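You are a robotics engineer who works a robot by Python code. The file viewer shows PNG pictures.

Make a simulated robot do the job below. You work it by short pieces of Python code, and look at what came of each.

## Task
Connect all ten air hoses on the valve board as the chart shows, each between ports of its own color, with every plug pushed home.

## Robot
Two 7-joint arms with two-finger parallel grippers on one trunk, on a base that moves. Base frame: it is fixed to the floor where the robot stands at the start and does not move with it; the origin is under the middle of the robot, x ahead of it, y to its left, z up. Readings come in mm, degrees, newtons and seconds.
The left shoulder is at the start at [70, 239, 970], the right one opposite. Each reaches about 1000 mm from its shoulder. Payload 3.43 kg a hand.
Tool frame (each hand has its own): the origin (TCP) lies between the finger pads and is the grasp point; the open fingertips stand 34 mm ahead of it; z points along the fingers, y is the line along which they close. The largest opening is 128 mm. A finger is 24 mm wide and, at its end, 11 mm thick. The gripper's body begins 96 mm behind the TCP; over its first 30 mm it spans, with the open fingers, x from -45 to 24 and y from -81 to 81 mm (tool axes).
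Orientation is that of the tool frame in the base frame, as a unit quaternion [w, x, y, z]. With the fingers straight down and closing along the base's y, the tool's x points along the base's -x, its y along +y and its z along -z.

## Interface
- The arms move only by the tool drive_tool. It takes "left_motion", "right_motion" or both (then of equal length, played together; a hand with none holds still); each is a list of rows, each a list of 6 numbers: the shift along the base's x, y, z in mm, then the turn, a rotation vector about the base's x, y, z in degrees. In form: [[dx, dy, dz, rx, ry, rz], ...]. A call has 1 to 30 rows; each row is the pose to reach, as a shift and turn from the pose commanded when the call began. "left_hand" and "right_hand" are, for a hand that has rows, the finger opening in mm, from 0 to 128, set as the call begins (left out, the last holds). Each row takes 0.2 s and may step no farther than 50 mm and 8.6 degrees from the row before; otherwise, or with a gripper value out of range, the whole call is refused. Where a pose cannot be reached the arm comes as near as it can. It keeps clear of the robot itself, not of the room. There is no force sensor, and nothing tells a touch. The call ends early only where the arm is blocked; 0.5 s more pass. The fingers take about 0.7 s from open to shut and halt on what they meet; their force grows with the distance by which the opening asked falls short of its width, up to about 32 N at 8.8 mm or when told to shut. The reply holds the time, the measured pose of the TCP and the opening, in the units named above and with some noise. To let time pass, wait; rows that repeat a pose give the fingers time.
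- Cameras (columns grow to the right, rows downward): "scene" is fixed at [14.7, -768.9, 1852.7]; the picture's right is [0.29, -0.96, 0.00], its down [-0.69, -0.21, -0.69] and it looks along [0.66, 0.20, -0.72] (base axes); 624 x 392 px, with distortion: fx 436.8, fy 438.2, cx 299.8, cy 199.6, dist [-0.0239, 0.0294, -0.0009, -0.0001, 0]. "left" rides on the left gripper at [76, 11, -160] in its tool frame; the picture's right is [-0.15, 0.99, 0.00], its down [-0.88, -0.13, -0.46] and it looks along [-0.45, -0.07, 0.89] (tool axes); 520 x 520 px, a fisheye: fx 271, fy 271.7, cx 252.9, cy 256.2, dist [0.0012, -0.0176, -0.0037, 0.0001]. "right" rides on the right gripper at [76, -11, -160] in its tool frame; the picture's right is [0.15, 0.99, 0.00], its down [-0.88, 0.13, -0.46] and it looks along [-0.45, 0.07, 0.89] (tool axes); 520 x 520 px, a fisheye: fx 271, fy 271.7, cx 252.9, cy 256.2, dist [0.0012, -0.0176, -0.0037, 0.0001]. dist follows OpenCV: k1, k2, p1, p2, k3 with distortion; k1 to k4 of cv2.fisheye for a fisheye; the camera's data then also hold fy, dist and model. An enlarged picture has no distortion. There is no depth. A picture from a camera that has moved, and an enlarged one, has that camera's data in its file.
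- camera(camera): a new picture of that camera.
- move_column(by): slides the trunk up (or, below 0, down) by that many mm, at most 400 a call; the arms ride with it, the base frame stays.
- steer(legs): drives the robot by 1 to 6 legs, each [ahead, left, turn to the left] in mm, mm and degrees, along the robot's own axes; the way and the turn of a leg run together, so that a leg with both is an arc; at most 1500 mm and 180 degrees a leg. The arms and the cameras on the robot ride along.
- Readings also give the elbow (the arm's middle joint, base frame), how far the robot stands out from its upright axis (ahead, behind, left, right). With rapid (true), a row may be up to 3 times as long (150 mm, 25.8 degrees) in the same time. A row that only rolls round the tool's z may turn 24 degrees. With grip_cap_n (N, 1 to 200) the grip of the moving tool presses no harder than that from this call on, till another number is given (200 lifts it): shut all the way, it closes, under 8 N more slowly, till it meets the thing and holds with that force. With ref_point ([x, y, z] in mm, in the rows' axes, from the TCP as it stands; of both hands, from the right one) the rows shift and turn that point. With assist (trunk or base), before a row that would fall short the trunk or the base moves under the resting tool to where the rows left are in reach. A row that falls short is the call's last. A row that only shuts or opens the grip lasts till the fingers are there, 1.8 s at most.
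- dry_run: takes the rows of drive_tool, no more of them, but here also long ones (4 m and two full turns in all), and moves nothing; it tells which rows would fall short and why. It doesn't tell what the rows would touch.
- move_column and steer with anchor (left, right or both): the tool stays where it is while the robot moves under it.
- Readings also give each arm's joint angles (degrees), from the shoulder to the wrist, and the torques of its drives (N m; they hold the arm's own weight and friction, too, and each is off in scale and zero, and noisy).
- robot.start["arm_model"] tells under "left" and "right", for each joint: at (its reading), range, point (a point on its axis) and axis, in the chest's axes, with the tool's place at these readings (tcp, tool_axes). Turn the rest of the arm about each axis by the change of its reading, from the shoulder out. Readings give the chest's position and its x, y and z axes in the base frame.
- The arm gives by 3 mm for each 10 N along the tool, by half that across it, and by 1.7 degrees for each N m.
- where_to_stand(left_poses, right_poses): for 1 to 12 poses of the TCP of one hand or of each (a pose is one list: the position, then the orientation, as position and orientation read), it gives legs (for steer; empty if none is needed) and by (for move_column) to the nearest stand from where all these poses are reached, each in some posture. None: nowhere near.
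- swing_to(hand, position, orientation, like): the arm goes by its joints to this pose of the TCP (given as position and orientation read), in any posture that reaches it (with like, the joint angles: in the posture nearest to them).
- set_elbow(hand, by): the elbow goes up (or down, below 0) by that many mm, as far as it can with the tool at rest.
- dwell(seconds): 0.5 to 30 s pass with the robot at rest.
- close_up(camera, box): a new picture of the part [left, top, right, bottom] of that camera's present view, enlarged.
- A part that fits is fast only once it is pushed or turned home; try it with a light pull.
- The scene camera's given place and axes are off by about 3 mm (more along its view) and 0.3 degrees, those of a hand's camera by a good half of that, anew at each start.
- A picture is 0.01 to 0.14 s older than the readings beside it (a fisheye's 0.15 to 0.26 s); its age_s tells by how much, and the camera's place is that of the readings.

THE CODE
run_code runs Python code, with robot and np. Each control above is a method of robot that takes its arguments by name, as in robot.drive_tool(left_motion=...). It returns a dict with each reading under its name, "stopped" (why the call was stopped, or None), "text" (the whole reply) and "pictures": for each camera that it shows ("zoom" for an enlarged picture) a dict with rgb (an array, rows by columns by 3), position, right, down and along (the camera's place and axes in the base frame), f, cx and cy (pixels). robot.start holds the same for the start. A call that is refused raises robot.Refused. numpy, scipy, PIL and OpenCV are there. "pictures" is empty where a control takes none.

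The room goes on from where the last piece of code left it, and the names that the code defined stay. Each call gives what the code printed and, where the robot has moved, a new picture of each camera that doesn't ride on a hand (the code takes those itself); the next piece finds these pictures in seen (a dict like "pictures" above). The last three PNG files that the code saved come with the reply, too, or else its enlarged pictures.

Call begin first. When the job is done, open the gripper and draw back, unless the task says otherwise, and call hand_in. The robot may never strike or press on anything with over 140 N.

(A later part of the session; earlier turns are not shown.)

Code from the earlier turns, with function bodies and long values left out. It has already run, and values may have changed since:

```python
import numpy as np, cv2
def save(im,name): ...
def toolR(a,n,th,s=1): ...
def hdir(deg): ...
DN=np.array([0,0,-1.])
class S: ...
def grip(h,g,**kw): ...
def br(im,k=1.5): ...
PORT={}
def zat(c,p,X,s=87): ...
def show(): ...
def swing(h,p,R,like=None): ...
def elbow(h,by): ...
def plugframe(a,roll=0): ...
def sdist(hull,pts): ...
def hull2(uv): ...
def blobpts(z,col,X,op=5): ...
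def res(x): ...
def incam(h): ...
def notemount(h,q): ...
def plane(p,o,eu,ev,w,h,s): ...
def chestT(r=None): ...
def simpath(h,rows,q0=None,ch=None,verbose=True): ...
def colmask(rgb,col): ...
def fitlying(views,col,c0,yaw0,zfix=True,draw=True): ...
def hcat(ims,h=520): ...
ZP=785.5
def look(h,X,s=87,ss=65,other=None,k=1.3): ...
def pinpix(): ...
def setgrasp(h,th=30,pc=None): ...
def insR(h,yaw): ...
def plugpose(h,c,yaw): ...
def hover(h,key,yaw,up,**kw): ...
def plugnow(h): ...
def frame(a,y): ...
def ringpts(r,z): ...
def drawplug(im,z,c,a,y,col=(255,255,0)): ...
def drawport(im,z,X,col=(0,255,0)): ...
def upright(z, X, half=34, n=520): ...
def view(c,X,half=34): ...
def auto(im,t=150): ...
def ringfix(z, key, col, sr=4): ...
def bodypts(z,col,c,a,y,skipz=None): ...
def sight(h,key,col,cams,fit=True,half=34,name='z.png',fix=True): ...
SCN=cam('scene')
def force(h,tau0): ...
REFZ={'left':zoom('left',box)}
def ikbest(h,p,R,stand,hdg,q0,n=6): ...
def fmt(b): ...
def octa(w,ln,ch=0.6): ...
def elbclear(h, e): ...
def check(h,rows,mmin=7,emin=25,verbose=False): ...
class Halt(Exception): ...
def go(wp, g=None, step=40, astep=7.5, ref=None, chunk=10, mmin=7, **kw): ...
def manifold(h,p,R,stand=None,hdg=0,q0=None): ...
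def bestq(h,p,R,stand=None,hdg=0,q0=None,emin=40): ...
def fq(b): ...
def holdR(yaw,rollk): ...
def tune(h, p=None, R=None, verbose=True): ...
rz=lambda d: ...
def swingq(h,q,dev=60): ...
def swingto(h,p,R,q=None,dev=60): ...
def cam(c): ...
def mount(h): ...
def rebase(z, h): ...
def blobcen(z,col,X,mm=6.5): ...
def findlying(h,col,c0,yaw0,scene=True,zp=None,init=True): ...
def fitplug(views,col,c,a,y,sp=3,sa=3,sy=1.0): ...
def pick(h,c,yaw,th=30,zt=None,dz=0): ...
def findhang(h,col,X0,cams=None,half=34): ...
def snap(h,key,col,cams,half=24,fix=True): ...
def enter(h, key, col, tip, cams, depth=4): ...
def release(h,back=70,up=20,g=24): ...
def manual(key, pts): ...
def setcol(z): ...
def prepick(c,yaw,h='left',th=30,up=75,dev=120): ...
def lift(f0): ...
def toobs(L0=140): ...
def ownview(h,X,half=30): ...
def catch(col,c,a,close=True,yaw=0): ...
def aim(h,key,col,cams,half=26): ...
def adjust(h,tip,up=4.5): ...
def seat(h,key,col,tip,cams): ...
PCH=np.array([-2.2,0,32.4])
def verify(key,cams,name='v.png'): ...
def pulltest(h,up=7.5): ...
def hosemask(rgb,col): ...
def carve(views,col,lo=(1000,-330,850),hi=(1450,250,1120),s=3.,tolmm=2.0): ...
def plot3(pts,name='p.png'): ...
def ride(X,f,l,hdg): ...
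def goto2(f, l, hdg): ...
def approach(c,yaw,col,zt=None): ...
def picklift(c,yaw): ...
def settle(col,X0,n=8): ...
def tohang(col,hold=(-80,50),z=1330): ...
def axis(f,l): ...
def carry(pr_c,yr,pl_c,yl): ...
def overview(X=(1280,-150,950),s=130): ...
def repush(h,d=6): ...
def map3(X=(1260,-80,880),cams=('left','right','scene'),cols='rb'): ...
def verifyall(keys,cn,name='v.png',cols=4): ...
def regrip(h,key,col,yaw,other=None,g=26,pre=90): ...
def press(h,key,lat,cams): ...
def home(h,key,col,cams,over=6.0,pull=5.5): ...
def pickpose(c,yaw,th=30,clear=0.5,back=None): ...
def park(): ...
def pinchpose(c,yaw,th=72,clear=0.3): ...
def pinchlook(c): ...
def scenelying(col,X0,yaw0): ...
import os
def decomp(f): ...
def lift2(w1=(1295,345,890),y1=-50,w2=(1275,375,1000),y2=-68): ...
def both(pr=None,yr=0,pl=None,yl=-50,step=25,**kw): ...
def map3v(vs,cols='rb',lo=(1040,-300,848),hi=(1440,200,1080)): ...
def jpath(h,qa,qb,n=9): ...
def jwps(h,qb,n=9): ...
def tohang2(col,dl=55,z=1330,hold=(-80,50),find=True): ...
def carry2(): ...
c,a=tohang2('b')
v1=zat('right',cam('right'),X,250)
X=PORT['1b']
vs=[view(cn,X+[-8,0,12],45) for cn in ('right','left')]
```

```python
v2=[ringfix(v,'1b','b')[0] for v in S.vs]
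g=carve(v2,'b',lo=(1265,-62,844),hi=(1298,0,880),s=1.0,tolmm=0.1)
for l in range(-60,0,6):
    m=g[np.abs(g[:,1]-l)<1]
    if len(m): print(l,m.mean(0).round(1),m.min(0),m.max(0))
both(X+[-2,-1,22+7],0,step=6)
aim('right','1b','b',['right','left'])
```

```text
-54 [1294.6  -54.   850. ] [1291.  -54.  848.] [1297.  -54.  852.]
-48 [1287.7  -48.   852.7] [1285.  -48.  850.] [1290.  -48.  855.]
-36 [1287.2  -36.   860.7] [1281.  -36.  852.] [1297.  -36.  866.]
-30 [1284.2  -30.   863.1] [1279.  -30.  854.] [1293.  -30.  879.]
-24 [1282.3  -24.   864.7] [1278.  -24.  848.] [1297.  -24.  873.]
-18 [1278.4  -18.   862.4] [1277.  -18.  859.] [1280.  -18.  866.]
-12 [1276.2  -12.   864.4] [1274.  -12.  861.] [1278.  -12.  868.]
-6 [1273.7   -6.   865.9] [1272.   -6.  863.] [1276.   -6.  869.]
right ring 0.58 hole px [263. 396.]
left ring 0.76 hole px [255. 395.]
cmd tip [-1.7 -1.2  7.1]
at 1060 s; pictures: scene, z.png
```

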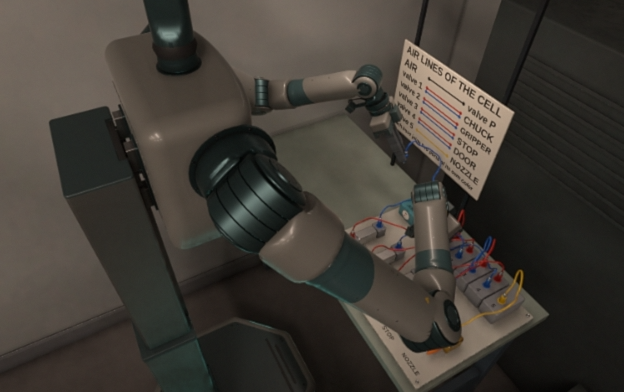

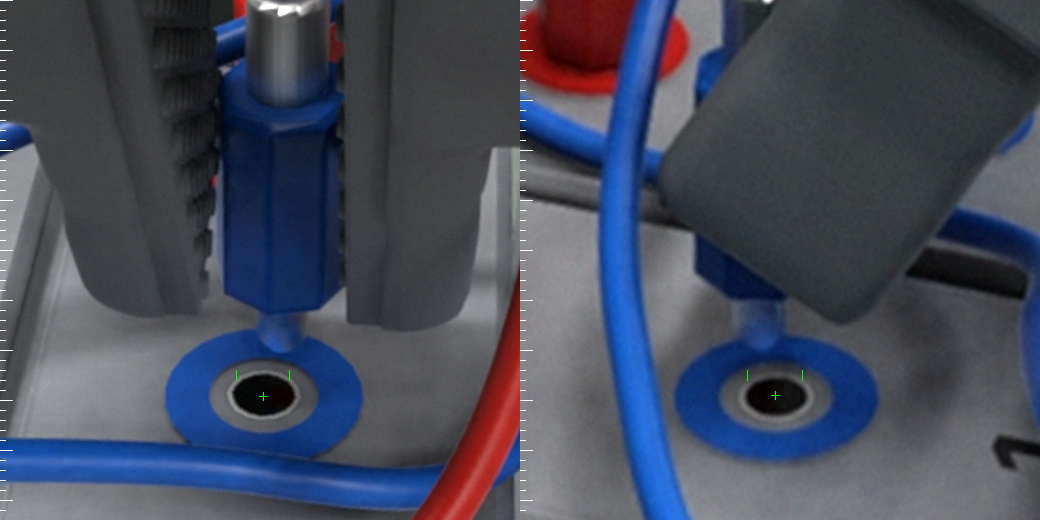

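```python
tip=manual('1b',[(280,353,264,396),(759,350,776,396)])
adjust('right',tip,4.2);aim('right','1b','b',['right','left'])
```

```text
tip [ 2.3 -1.5  5. ] [0.01, 0.01]
right ring 0.6 hole px [264. 400.]
left ring 0.75 hole px [257. 395.]
cmd tip [-4.   0.3  6.3]
at 1060 s; pictures: scene, z.png
```

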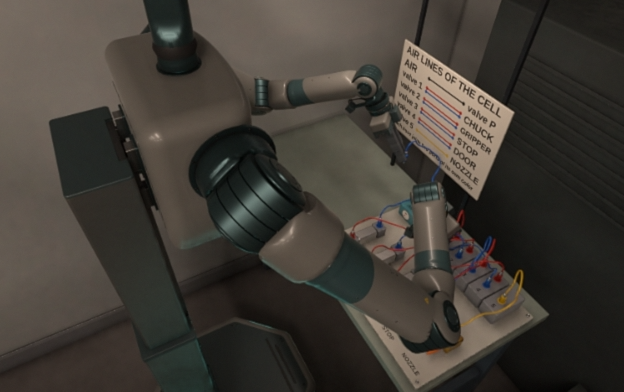

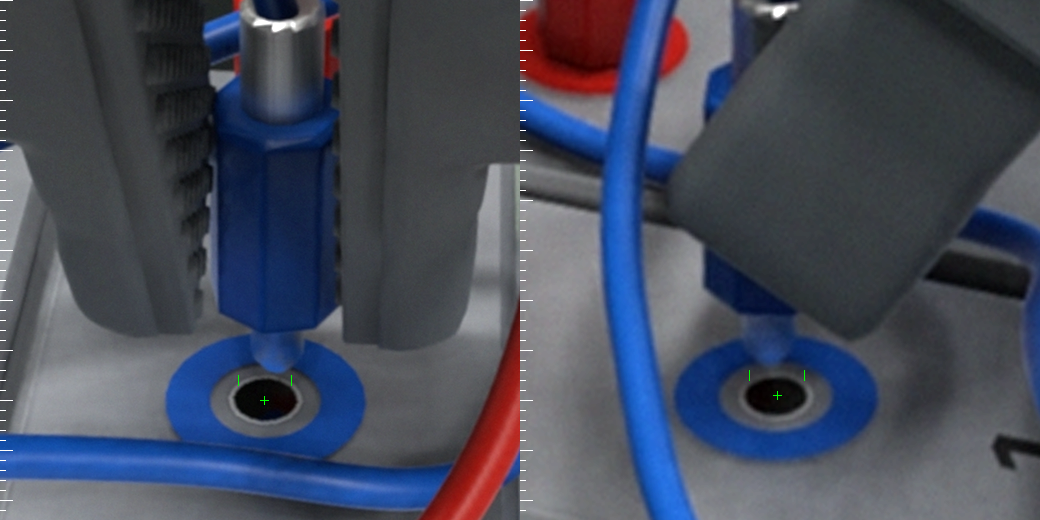

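```python
tip=manual('1b',[(277,374,266,400),(768,366,776,396)])
adjust('right',tip,3.8);aim('right','1b','b',['right','left'])
```

```text
tip [ 1.2 -1.   3.5] [0.02, 0.02]
right ring 0.49 hole px [257. 405.]
left ring 0.69 hole px [257. 396.]
cmd tip [-5.3  1.3  6.6]
at 1061 s; pictures: scene, z.png
```

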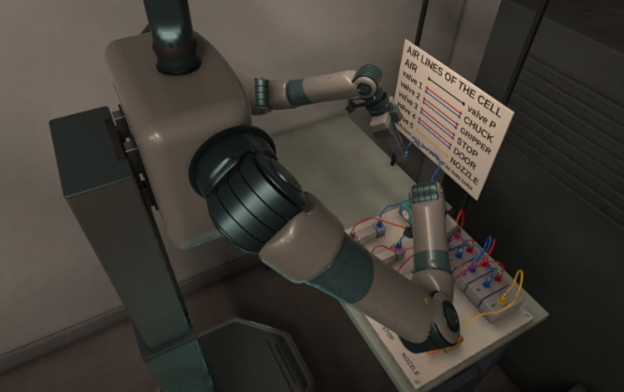

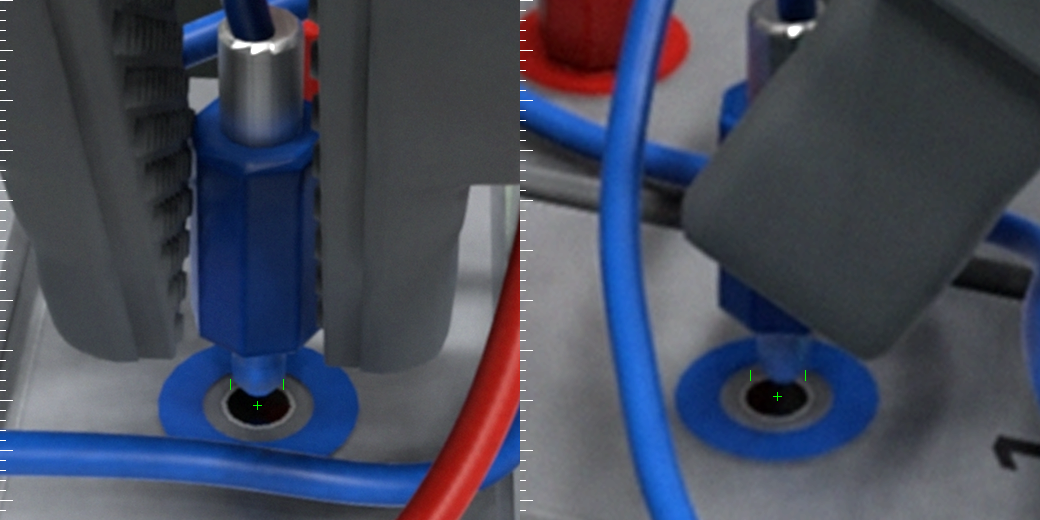

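```python
tip=manual('1b',[(258,397,258,406),(783,384,777,397)])
seat('right','1b','b',tip,['right','left'])
```

```text
tip [-0.6 -0.   2.6] [0.08, 0.08]
enter: meas-cmd [ 0.  -1.7  0.9] force [-0.9  1.  -2.5]
push: meas-cmd [0.6 0.1 4.3] force [  1.4   3.8 -13.3] gap 12.2
pull: moved [ 0.4 -0.1  0.3] force [-3.2  1.   6.3]
push2: moved [ 0.   0.  -0.1] force [  1.1   4.  -14.6]
face in tool [ 1.7 -1.3 46.1] expected [ 3.8  0.  42.8]
at 1067 s; pictures: scene, e.png, z.png
```

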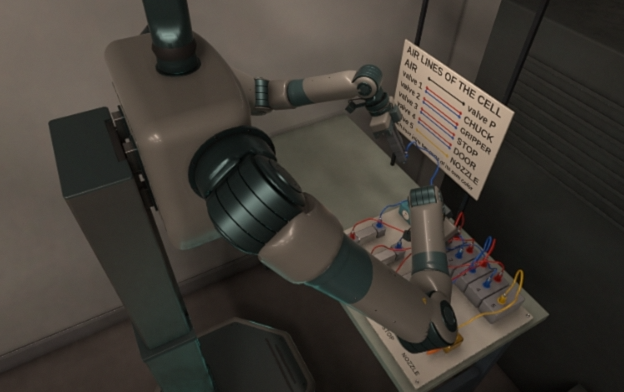

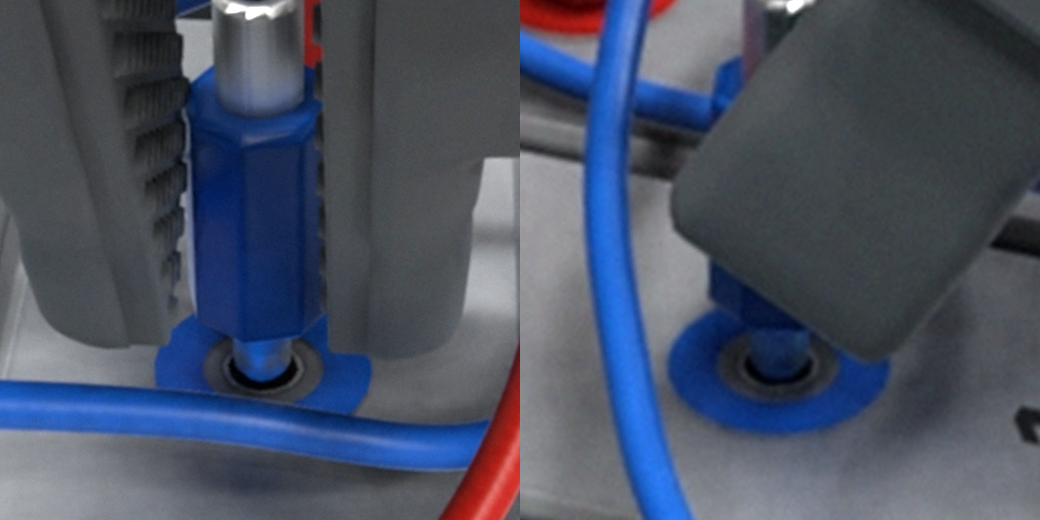

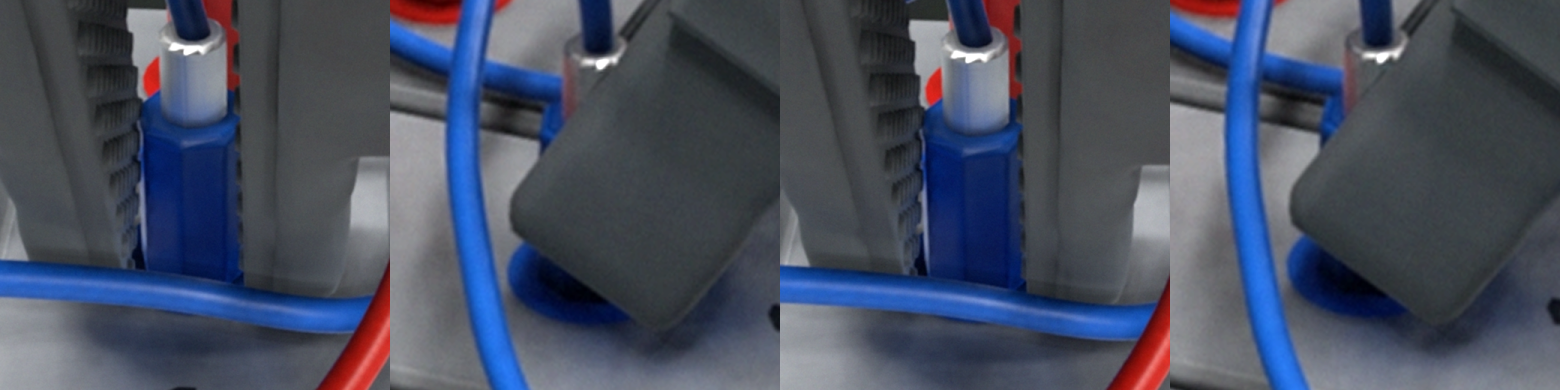

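```python
release('right',back=60,up=40,g=24)
verifyall(['1b','1r','2b','2r'],'left','w.png')
go({'right':[([1215,-40,1080],toolR(DN,hdir(5),42))]})
go({'right':[([1120,-220,1090],toolR(DN,hdir(42),45)),([1030,-260,1050],toolR(DN,hdir(52),48)),([1025,-270,975],toolR(DN,hdir(54),48))]},g={'right':100},mmin=5)
overview((1220,-20,900),120);show()
```

```text
left [1281.6  207.5 1032.9] z [0.35, -0.35, -0.87] gap 11.6 q [ 39.  28. -43. 103.  46. -82.   3.] elb [ 963.  512. 1135.]
right [1023.8 -268.2  975. ] z [0.44, 0.6, -0.67] gap 99.9 q [ 17.  85. -67. 119. 118.  -8. -69.] elb [ 720. -564. 1360.]
t 1074.6 chest [ 625.6   97.4 1418.9] hd -45.7
at 1075 s; pictures: scene, w.png, s.png
```

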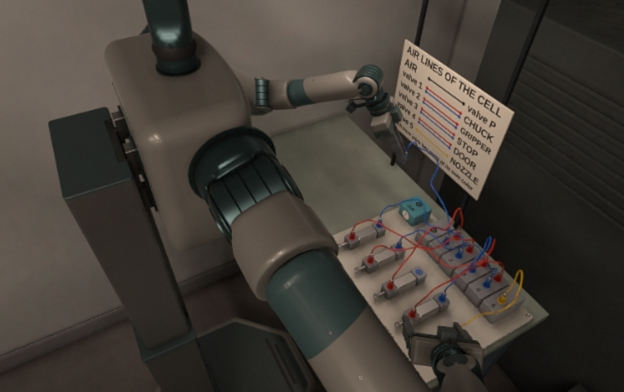

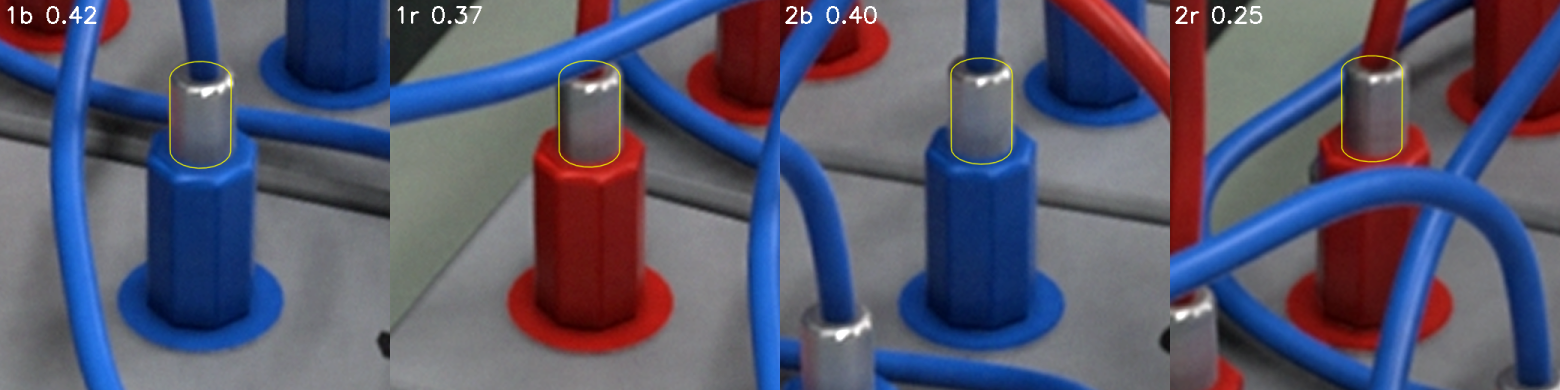

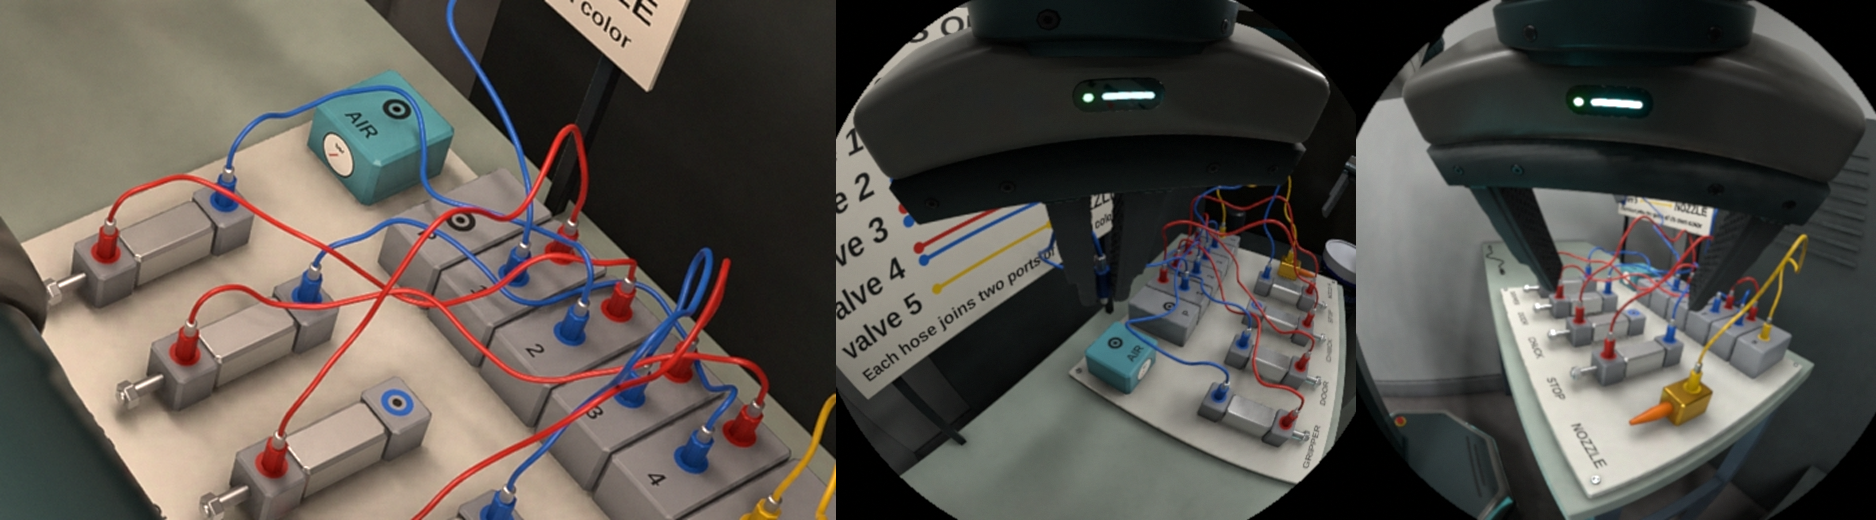

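```python
X=PORT['Cb']
go({'left':[plugpose('left',[1215,60,1030],-55),plugpose('left',[1182,-10,935],-55)]},ref=dict(S.pc),step=25)
go({'left':[plugpose('left',[1182,-62,908],-55),plugpose('left',X+[0,0,22+8],-55)]},ref=dict(S.pc),step=12)
aim('left','Cb','b',['left','right']);os.replace('z.png','e.png');overview((1220,-40,900),120);show()
```

```text
left ring 0.69 hole px [254. 391.]
right ring 0.7 hole px [253. 423.]
cmd tip [-0.2  0.2  8.3]
left [1169.4  -51.3  886.5] z [0.29, -0.41, -0.87] gap 11.6 q [ 31.   4. -61.  89.  25. -70.   8.] elb [ 928.  341. 1062.]
right [1023.7 -269.5  975.4] z [0.44, 0.6, -0.67] gap 99.9 q [ 17.  85. -67. 119. 118.  -8. -68.] elb [ 718. -565. 1362.]
t 1081.5 chest [ 627.8   96.6 1418.8] hd -45.7
at 1082 s; pictures: scene, e.png, s.png
```

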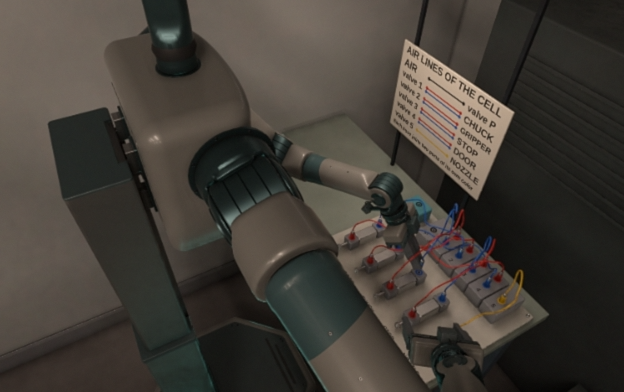

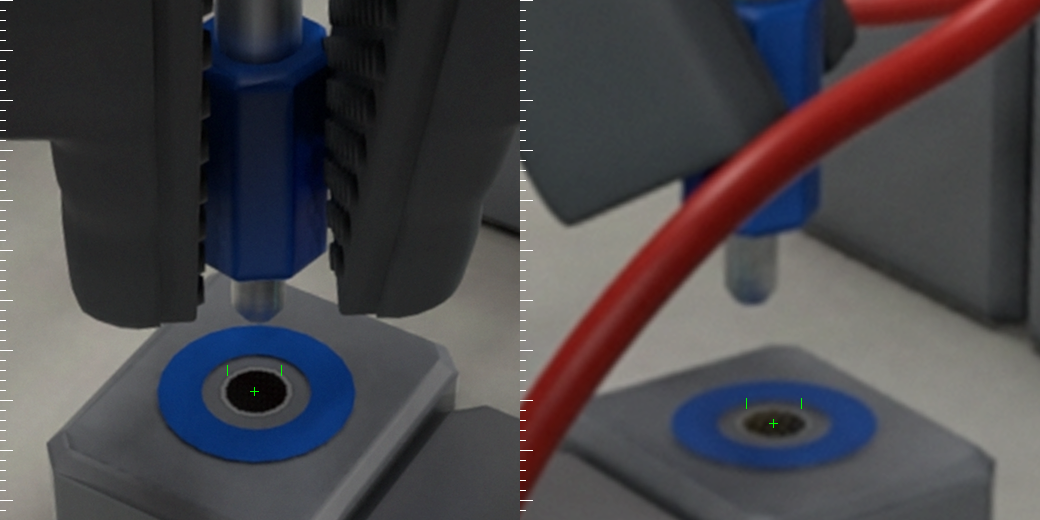

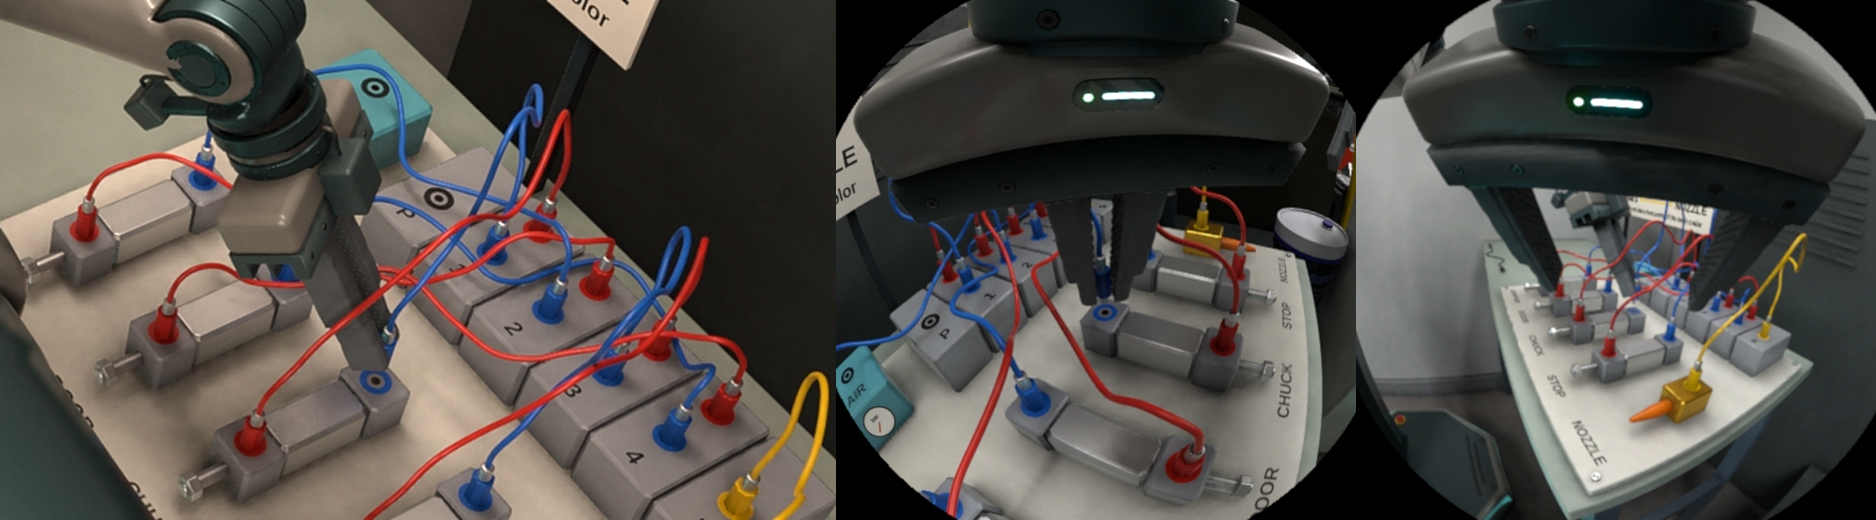

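```python
tip=manual('Cb',[(257,321,256,392),(750,305,774,424)])
adjust('left',tip,4.5);aim('left','Cb','b',['left','right'])
```

```text
tip [-1.4  2.1 13. ] [0.0, 0.0]
left ring 0.64 hole px [254. 396.]
right ring 0.65 hole px [253. 422.]
cmd tip [ 1.2 -1.9 -0.2]
at 1083 s; pictures: scene, z.png
```

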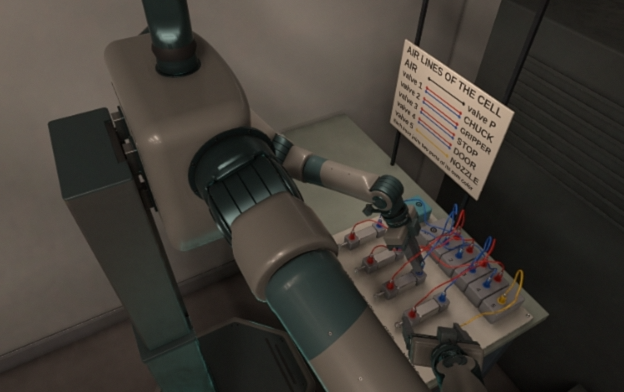

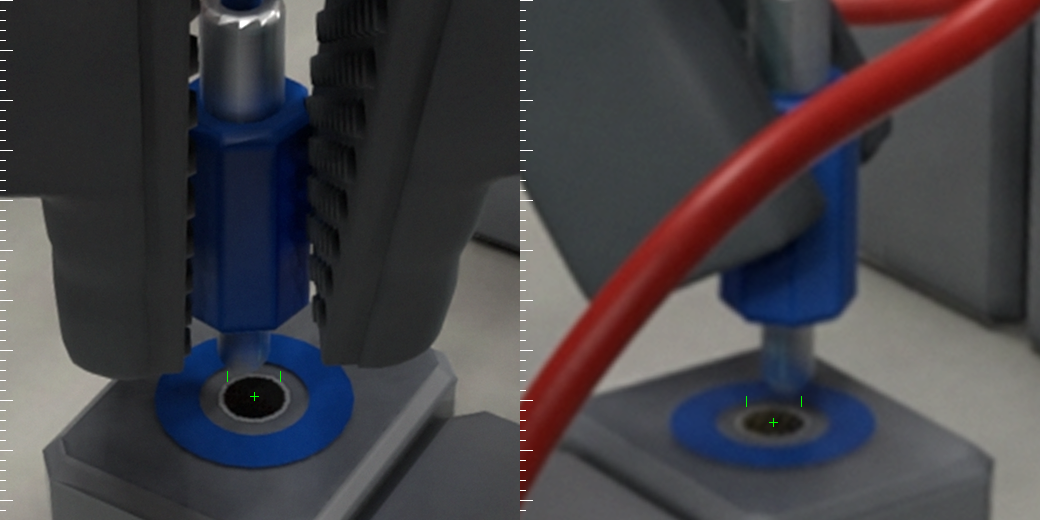

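```python
tip=manual('Cb',[(243,371,254,398),(787,394,773,423)])
adjust('left',tip,3.6);aim('left','Cb','b',['left','right'])
```

```text
tip [ 1.5 -0.5  3.4] [0.16, 0.16]
left ring 0.67 hole px [253. 389.]
right ring 0.66 hole px [253. 421.]
cmd tip [-0.3 -1.4  0. ]
at 1083 s; pictures: scene, z.png
```

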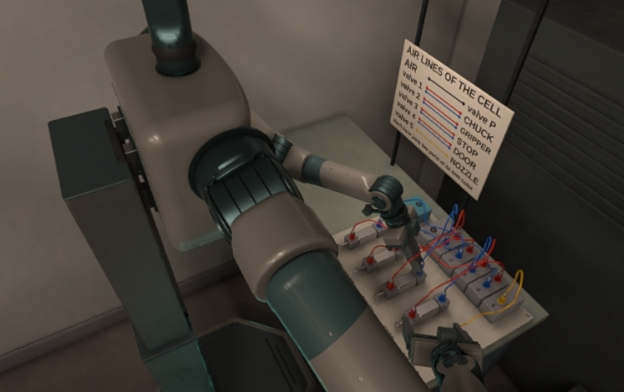

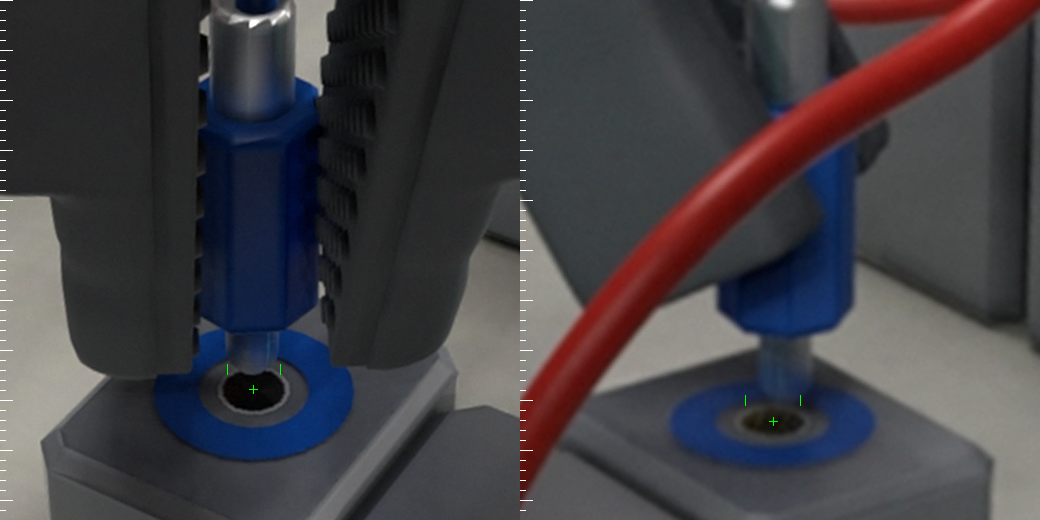

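```python
tip=manual('Cb',[(252,374,253,390),(784,405,773,422)])
seat('left','Cb','b',tip,['left','right'])
```

```text
tip [ 0.7 -0.9  2.2] [0.07, 0.07]
enter: meas-cmd [ 0.4 -0.8  1.5] force [-1.  -1.8 -5.2]
push: meas-cmd [0.2 0.7 6.6] force [  0.7  -4.7 -14.4] gap 11.6
pull: moved [ 0.4 -0.3  0.5] force [-3.9  1.7  8.4]
push2: moved [ 0.   0.4 -0.1] force [ -1.4  -2.  -14.5]
face in tool [ 0.3  0.4 42.2] expected [ 1.7 -0.  43.7]
at 1090 s; pictures: scene, e.png, z.png
```

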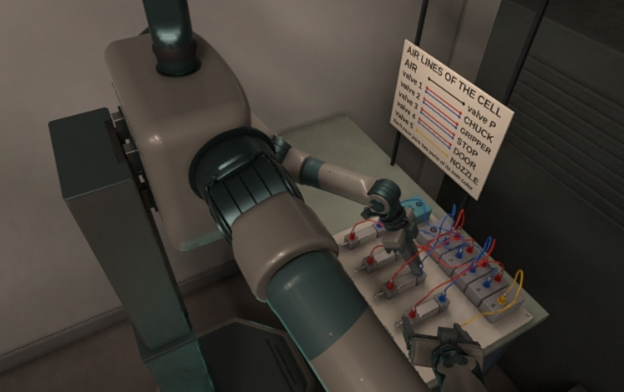

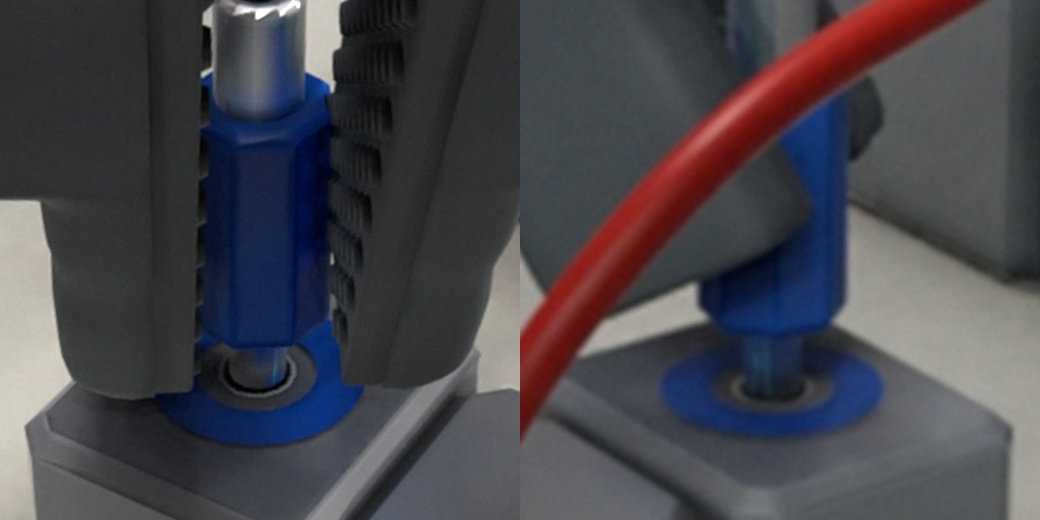

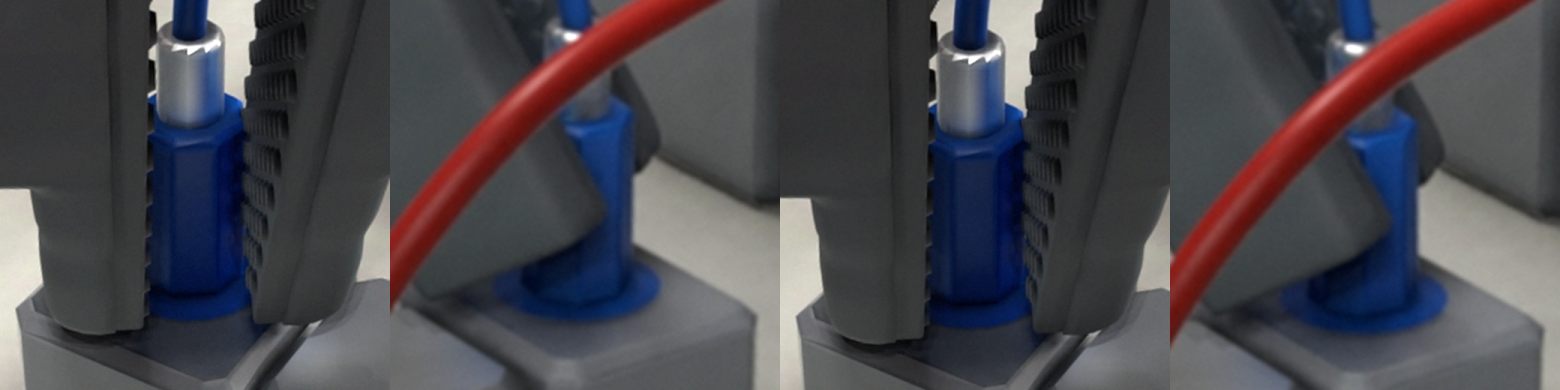

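```python
release('left',back=70,up=25)
verifyall(['Cb','Cr','Db','Sb'],'right')
go({'left':[([1160,80,1020],toolR(DN,hdir(-55),35)),([1215,200,1050],toolR(DN,hdir(-45),42))]},g={'left':20})
X=np.array([1290,50,900.])
vs=[zat('right',cam('right'),X,170),zat('left',cam('left'),X,220),zat('scene',SCN,X,110)]
pts=map3v(vs,'b',lo=(1150,-110,846),hi=(1420,200,1100))
save(hcat([br(v['rgb'][::-1,::-1],1.3) for v in vs[:2]]+[br(vs[2]['rgb'])]),'s.png');show()
```

```text
left [1217.4  200.  1051.6] z [0.47, -0.47, -0.74] gap 19.6 q [ 29.  33. -40. 119.  42. -73.   9.] elb [ 898.  553. 1107.]
right [1023.3 -268.9  975.7] z [0.44, 0.6, -0.67] gap 99.9 q [ 17.  85. -66. 119. 118.  -8. -69.] elb [ 721. -565. 1358.]
t 1094.7 chest [ 626.1   97.4 1418.8] hd -45.7
at 1095 s; pictures: scene, v.png, p.png, s.png
```

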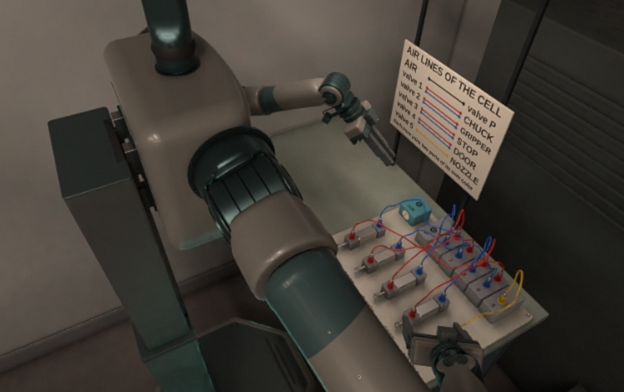

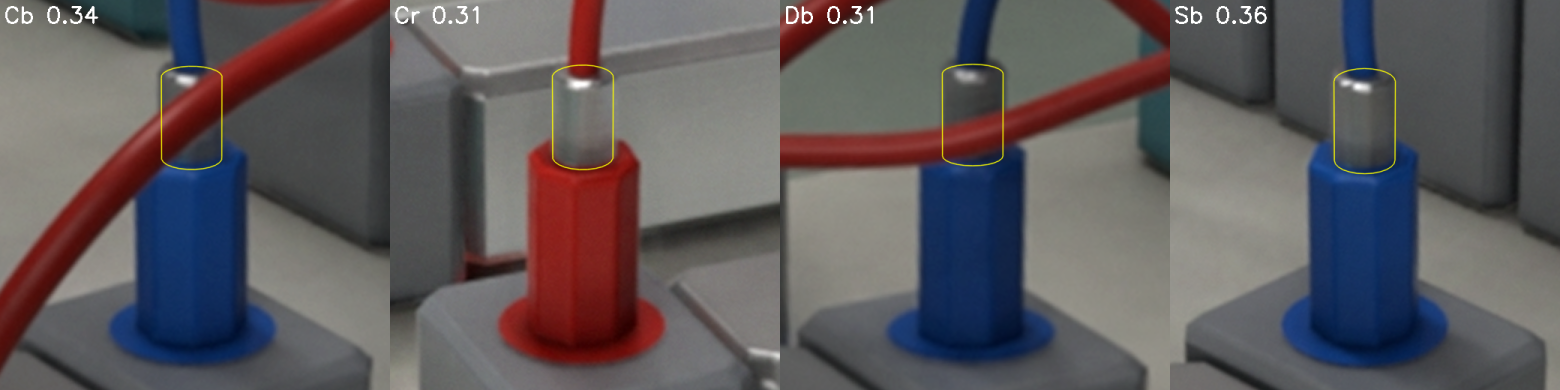

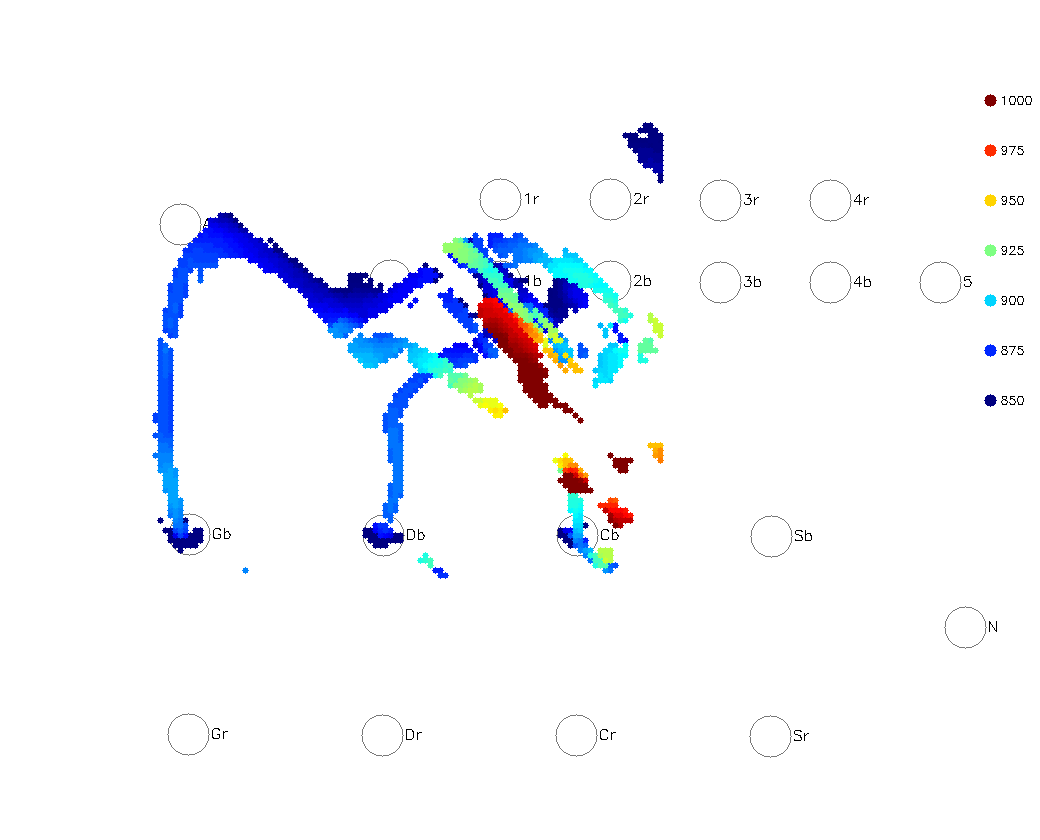

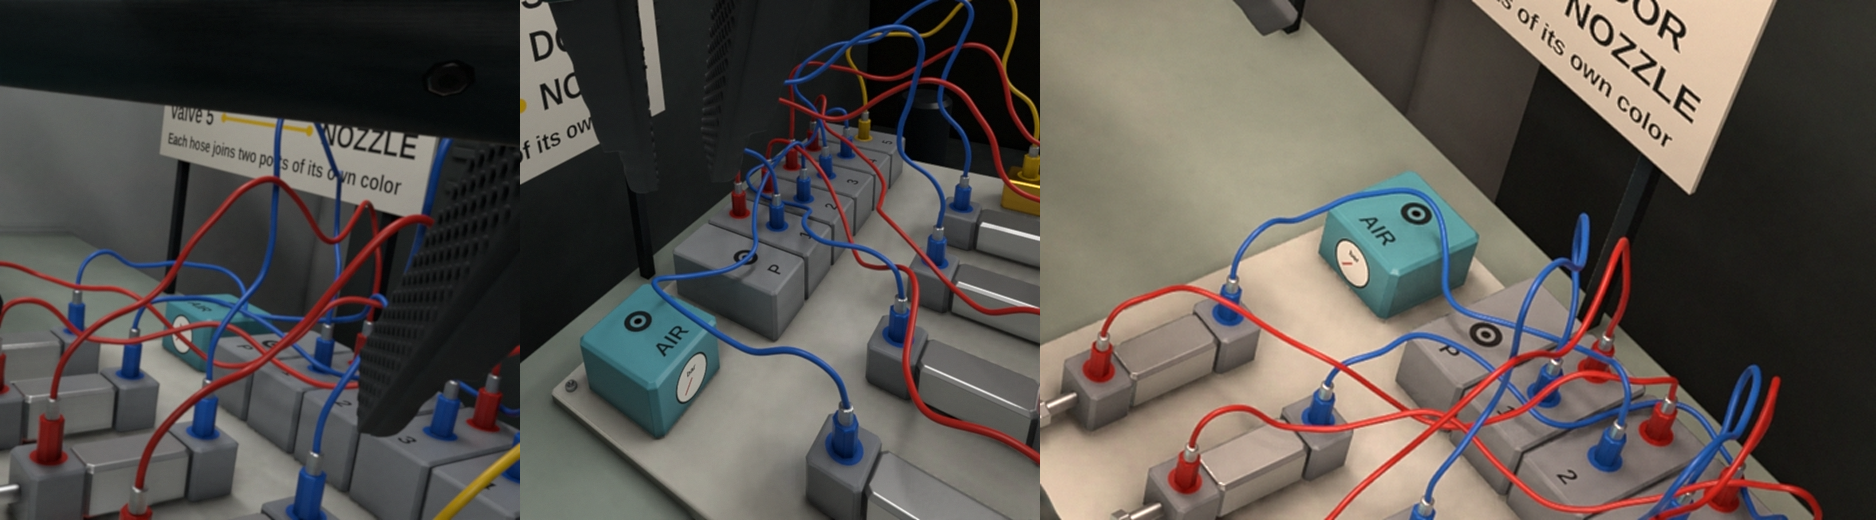

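```python
elbow('right',-150)
go({'right':[([1060,-290,1100],toolR(DN,hdir(45),52)),([1220,-300,1240],toolR(DN,hdir(10),70))]},g={'right':40},mmin=5)
elbow('right',140);elbow('left',-50);show()
goto2(612,190,-45.5);setcol(1400);show()
c0=np.array([1007,325,ZP])
pre,R,q=None,None,None
pp,Rp=pickpose(c0,-90);p1=pp+[0,40,120]
b=bestq('left',p1,Rp,q0=[4,13,-4,94,73,-90,98]);print(fq(b),fq(bestq('left',pp,Rp,q0=[4,13,-4,94,73,-90,98])))
jpath('left',S.r['left_joint angles'],b[0],5)
z=zat('scene',SCN,np.array([1030,450,790.]),170);save(br(z['rgb'],1.3),'b.png')
```

```text
left [1216.5  198.8 1050.7] z [0.47, -0.47, -0.75] gap 19.6 q [ 22.  23. -26. 119.  39. -83.  -3.] elb [ 871.  491. 1059.]
right [1220.5 -295.7 1238.2] z [0.92, 0.17, -0.34] gap 39.6 q [  7.  70. -12. 133.  24. -45.  51.] elb [ 737. -542. 1272.]
t 1103.7 chest [ 627.1   97.2 1419.5] hd -45.7
left [1203.4  294.5 1032.3] z [0.47, -0.47, -0.74] gap 19.6 q [ 22.  23. -26. 119.  39. -83.  -3.] elb [ 857.  586. 1041.]
right [1205.4 -201.3 1219.2] z [0.92, 0.17, -0.34] gap 39.6 q [  6.  70. -12. 133.  24. -44.  51.] elb [ 722. -450. 1255.]
t 1106.7 chest [ 613.   193.1 1401.6] hd -45.2
m=26 q=[ -7.  26.   1. 108.  86. -89. 102.] elb=[ 671.  624. 1017.] m=26 q=[ -6.  14.   3.  90.  74. -89.  85.] elb=[675. 537. 985.]
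[ 22.  23. -26. 119.  39. -83.  -3.] tcp [1202.  295. 1034.] z [ 0.5 -0.5 -0.7] elb [ 858.  585. 1040.] wr [1090.  407. 1210.] dGr 268
[ 14.  24. -19. 116.  50. -84.  23.] tcp [1155.  317.  984.] z [ 0.3 -0.6 -0.8] elb [ 813.  595. 1025.] wr [1084.  451. 1166.] dGr 237
[  7.  25. -12. 113.  62. -86.  49.] tcp [1104.  339.  951.] z [ 0.1 -0.7 -0.7] elb [ 766.  605. 1017.] wr [1069.  497. 1122.] dGr 231
[  0.  25.  -5. 111.  74. -87.  76.] tcp [1054.  363.  932.] z [ 0.1 -0.8 -0.6] elb [ 719.  615. 1014.] wr [1043.  546. 1081.] dGr 249
[ -7.  26.   1. 108.  86. -89. 102.] tcp [1007.  392.  926.] z [ 0.  -0.9 -0.5] elb [ 671.  624. 1017.] wr [1007.  596. 1044.] dGr 283
at 1107 s; pictures: scene, b.png
```

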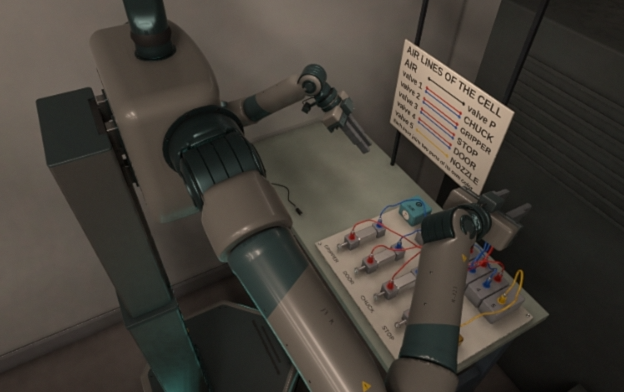

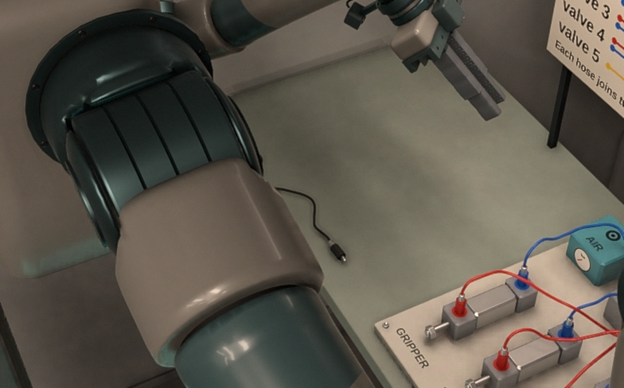

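```python
v=view('scene',c0,45);print(v['rgb'][260,260],np.percentile(v['rgb'].max(2),[1,3,5,10,50]))
r_=scenelying('k',[1007,325],-90)
c0=r_[0];pp,Rp=pickpose(c0,-90);p1=pp+[0,15,90]
M=[m for m in manifold('left',p1,Rp,q0=[4,13,-4,94,73,-90,98]) if m[1][1]<585];b=max(M,key=lambda m:m[2]);print(fq(b))
swingto('left',p1,Rp,b[0],dev=100);grip('left',24)
go({'left':[(pp+[0,10,35],Rp)]},step=20);show()
c,yaw=findlying('left','k',c0,r_[1])
```

```text
[24 19 18] [17. 22. 28. 46. 83.]
[1008.7  328.4  785.5] -86.71119522586277
m=23 q=[ -6.  19.   3. 104.  80. -92.  98.] elb=[671. 576. 996.]
left [1007.7  366.6  839.8] z [-0.0, -0.87, -0.5] gap 23.5 q [ -6.  19.   1.  96.  79. -88.  90.] elb [668. 574. 992.]
right [1205.8 -201.3 1219.1] z [0.92, 0.16, -0.34] gap 39.6 q [  7.  70. -12. 132.  24. -44.  51.] elb [ 722. -445. 1254.]
t 1111.9 chest [ 611.9  193.1 1400.8] hd -45.2
plug [1009.3  324.6  785.5] -87.6
at 1112 s; pictures: scene, v.png, z.png
```

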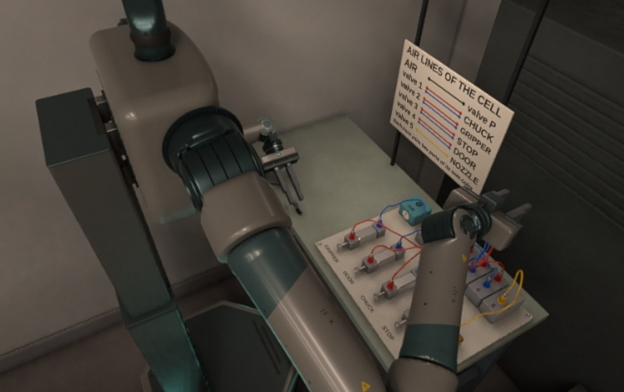

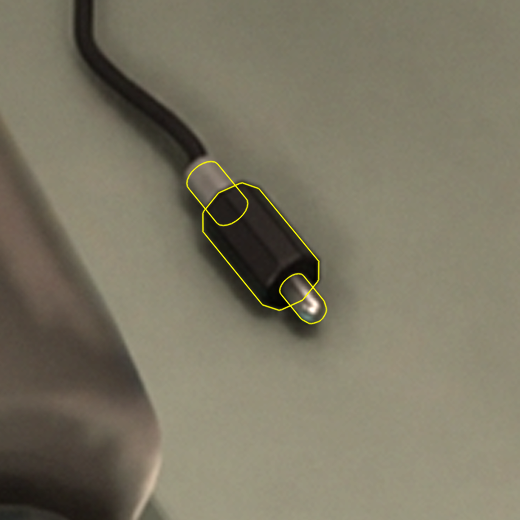

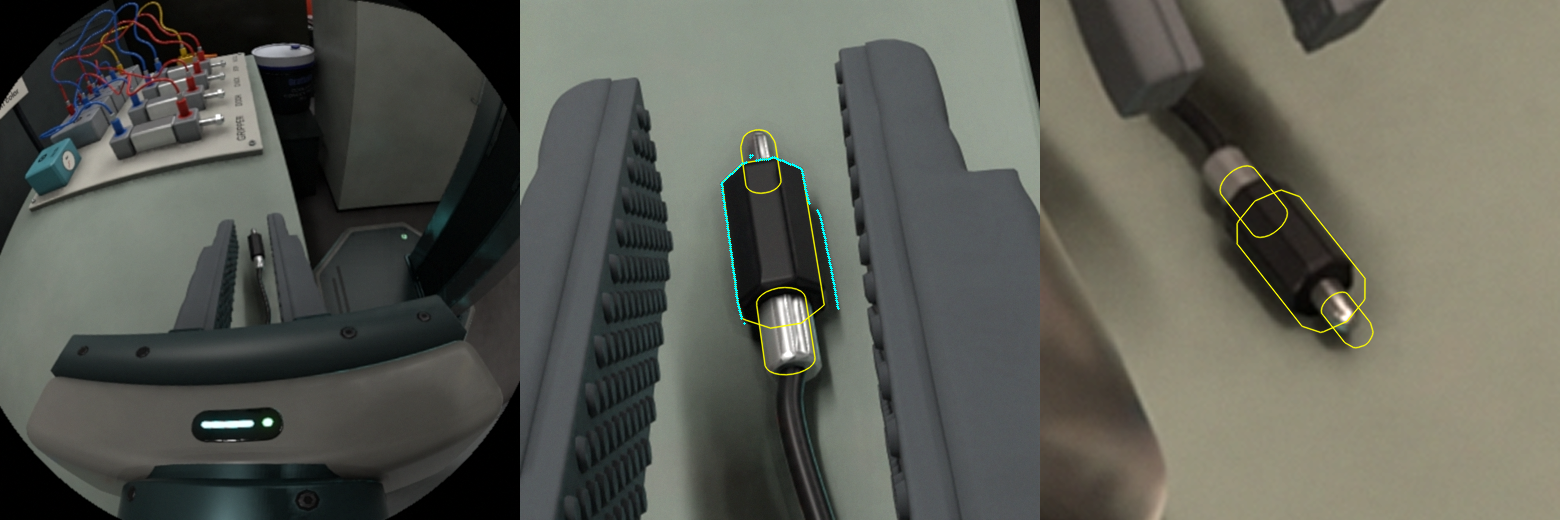

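```python
z1=pick('left',c+[0,2.0,0],yaw)
save(hcat([auto(REFZ['left']['rgb']),auto(z1['rgb'])],400),'g.png')
def handpts(p,R):
    L=[((0,0,z),16) for z in (30,10,-10,-30,-50,-70)]+[((-5,y,z),30) for y in (-60,-30,0,30,60) for z in (-110,-135)]+[((-40,0,-125),28),((76,0,-160),30),((40,0,-175),25)]+[((0,0,z),50) for z in (-170,-200,-235)]
    return np.array([p+R@np.array(a,float) for a,r in L]),np.array([r for a,r in L])
def clr(A,B):
    a,ra=handpts(*A);b,rb=handpts(*B);return (np.linalg.norm(a[:,None]-b[None],axis=2)-ra[:,None]-rb[None]).min()
for hold in ((-80,50),(-80,30),(-75,15),(-70,0),(-90,20)):
    A=(np.array([1270,170,1200.]),holdR(*hold));out=[]
    for yr in (0,20,40):
        Rg=toolR(DN,hdir(yr),30);out.append(round(clr(A,(np.array([1278,217,890.])-Rg@PCH,Rg))))
    print(hold,out,fq(bestq('left',*A,(612,193,1450),0,[37,0,-15,117,45,-83,113])))
```

```text
gap 11.7 pc [-4.3  0.  33.3]
(-80, 50) [3, 29, 60] m=26 q=[ 25.   3. -15. 109.  48. -69.  98.] elb=[ 889.  446. 1075.]
(-80, 30) [26, 47, 62] m=26 q=[ 30.   3. -15. 105.  52. -79. 116.] elb=[ 923.  448. 1096.]
(-75, 15) [41, 58, 60] m=25 q=[ 32.   2. -14. 103.  53. -84. 131.] elb=[ 935.  443. 1105.]
(-70, 0) [58, 71, 58] m=25 q=[ 34.   4. -16. 101.  56. -85. 147.] elb=[ 947.  454. 1114.]
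(-90, 20) [50, 71, 55] m=27 q=[ 36.   4. -14.  95.  65. -87. 114.] elb=[ 959.  456. 1125.]
at 1115 s; pictures: scene, g.png
```

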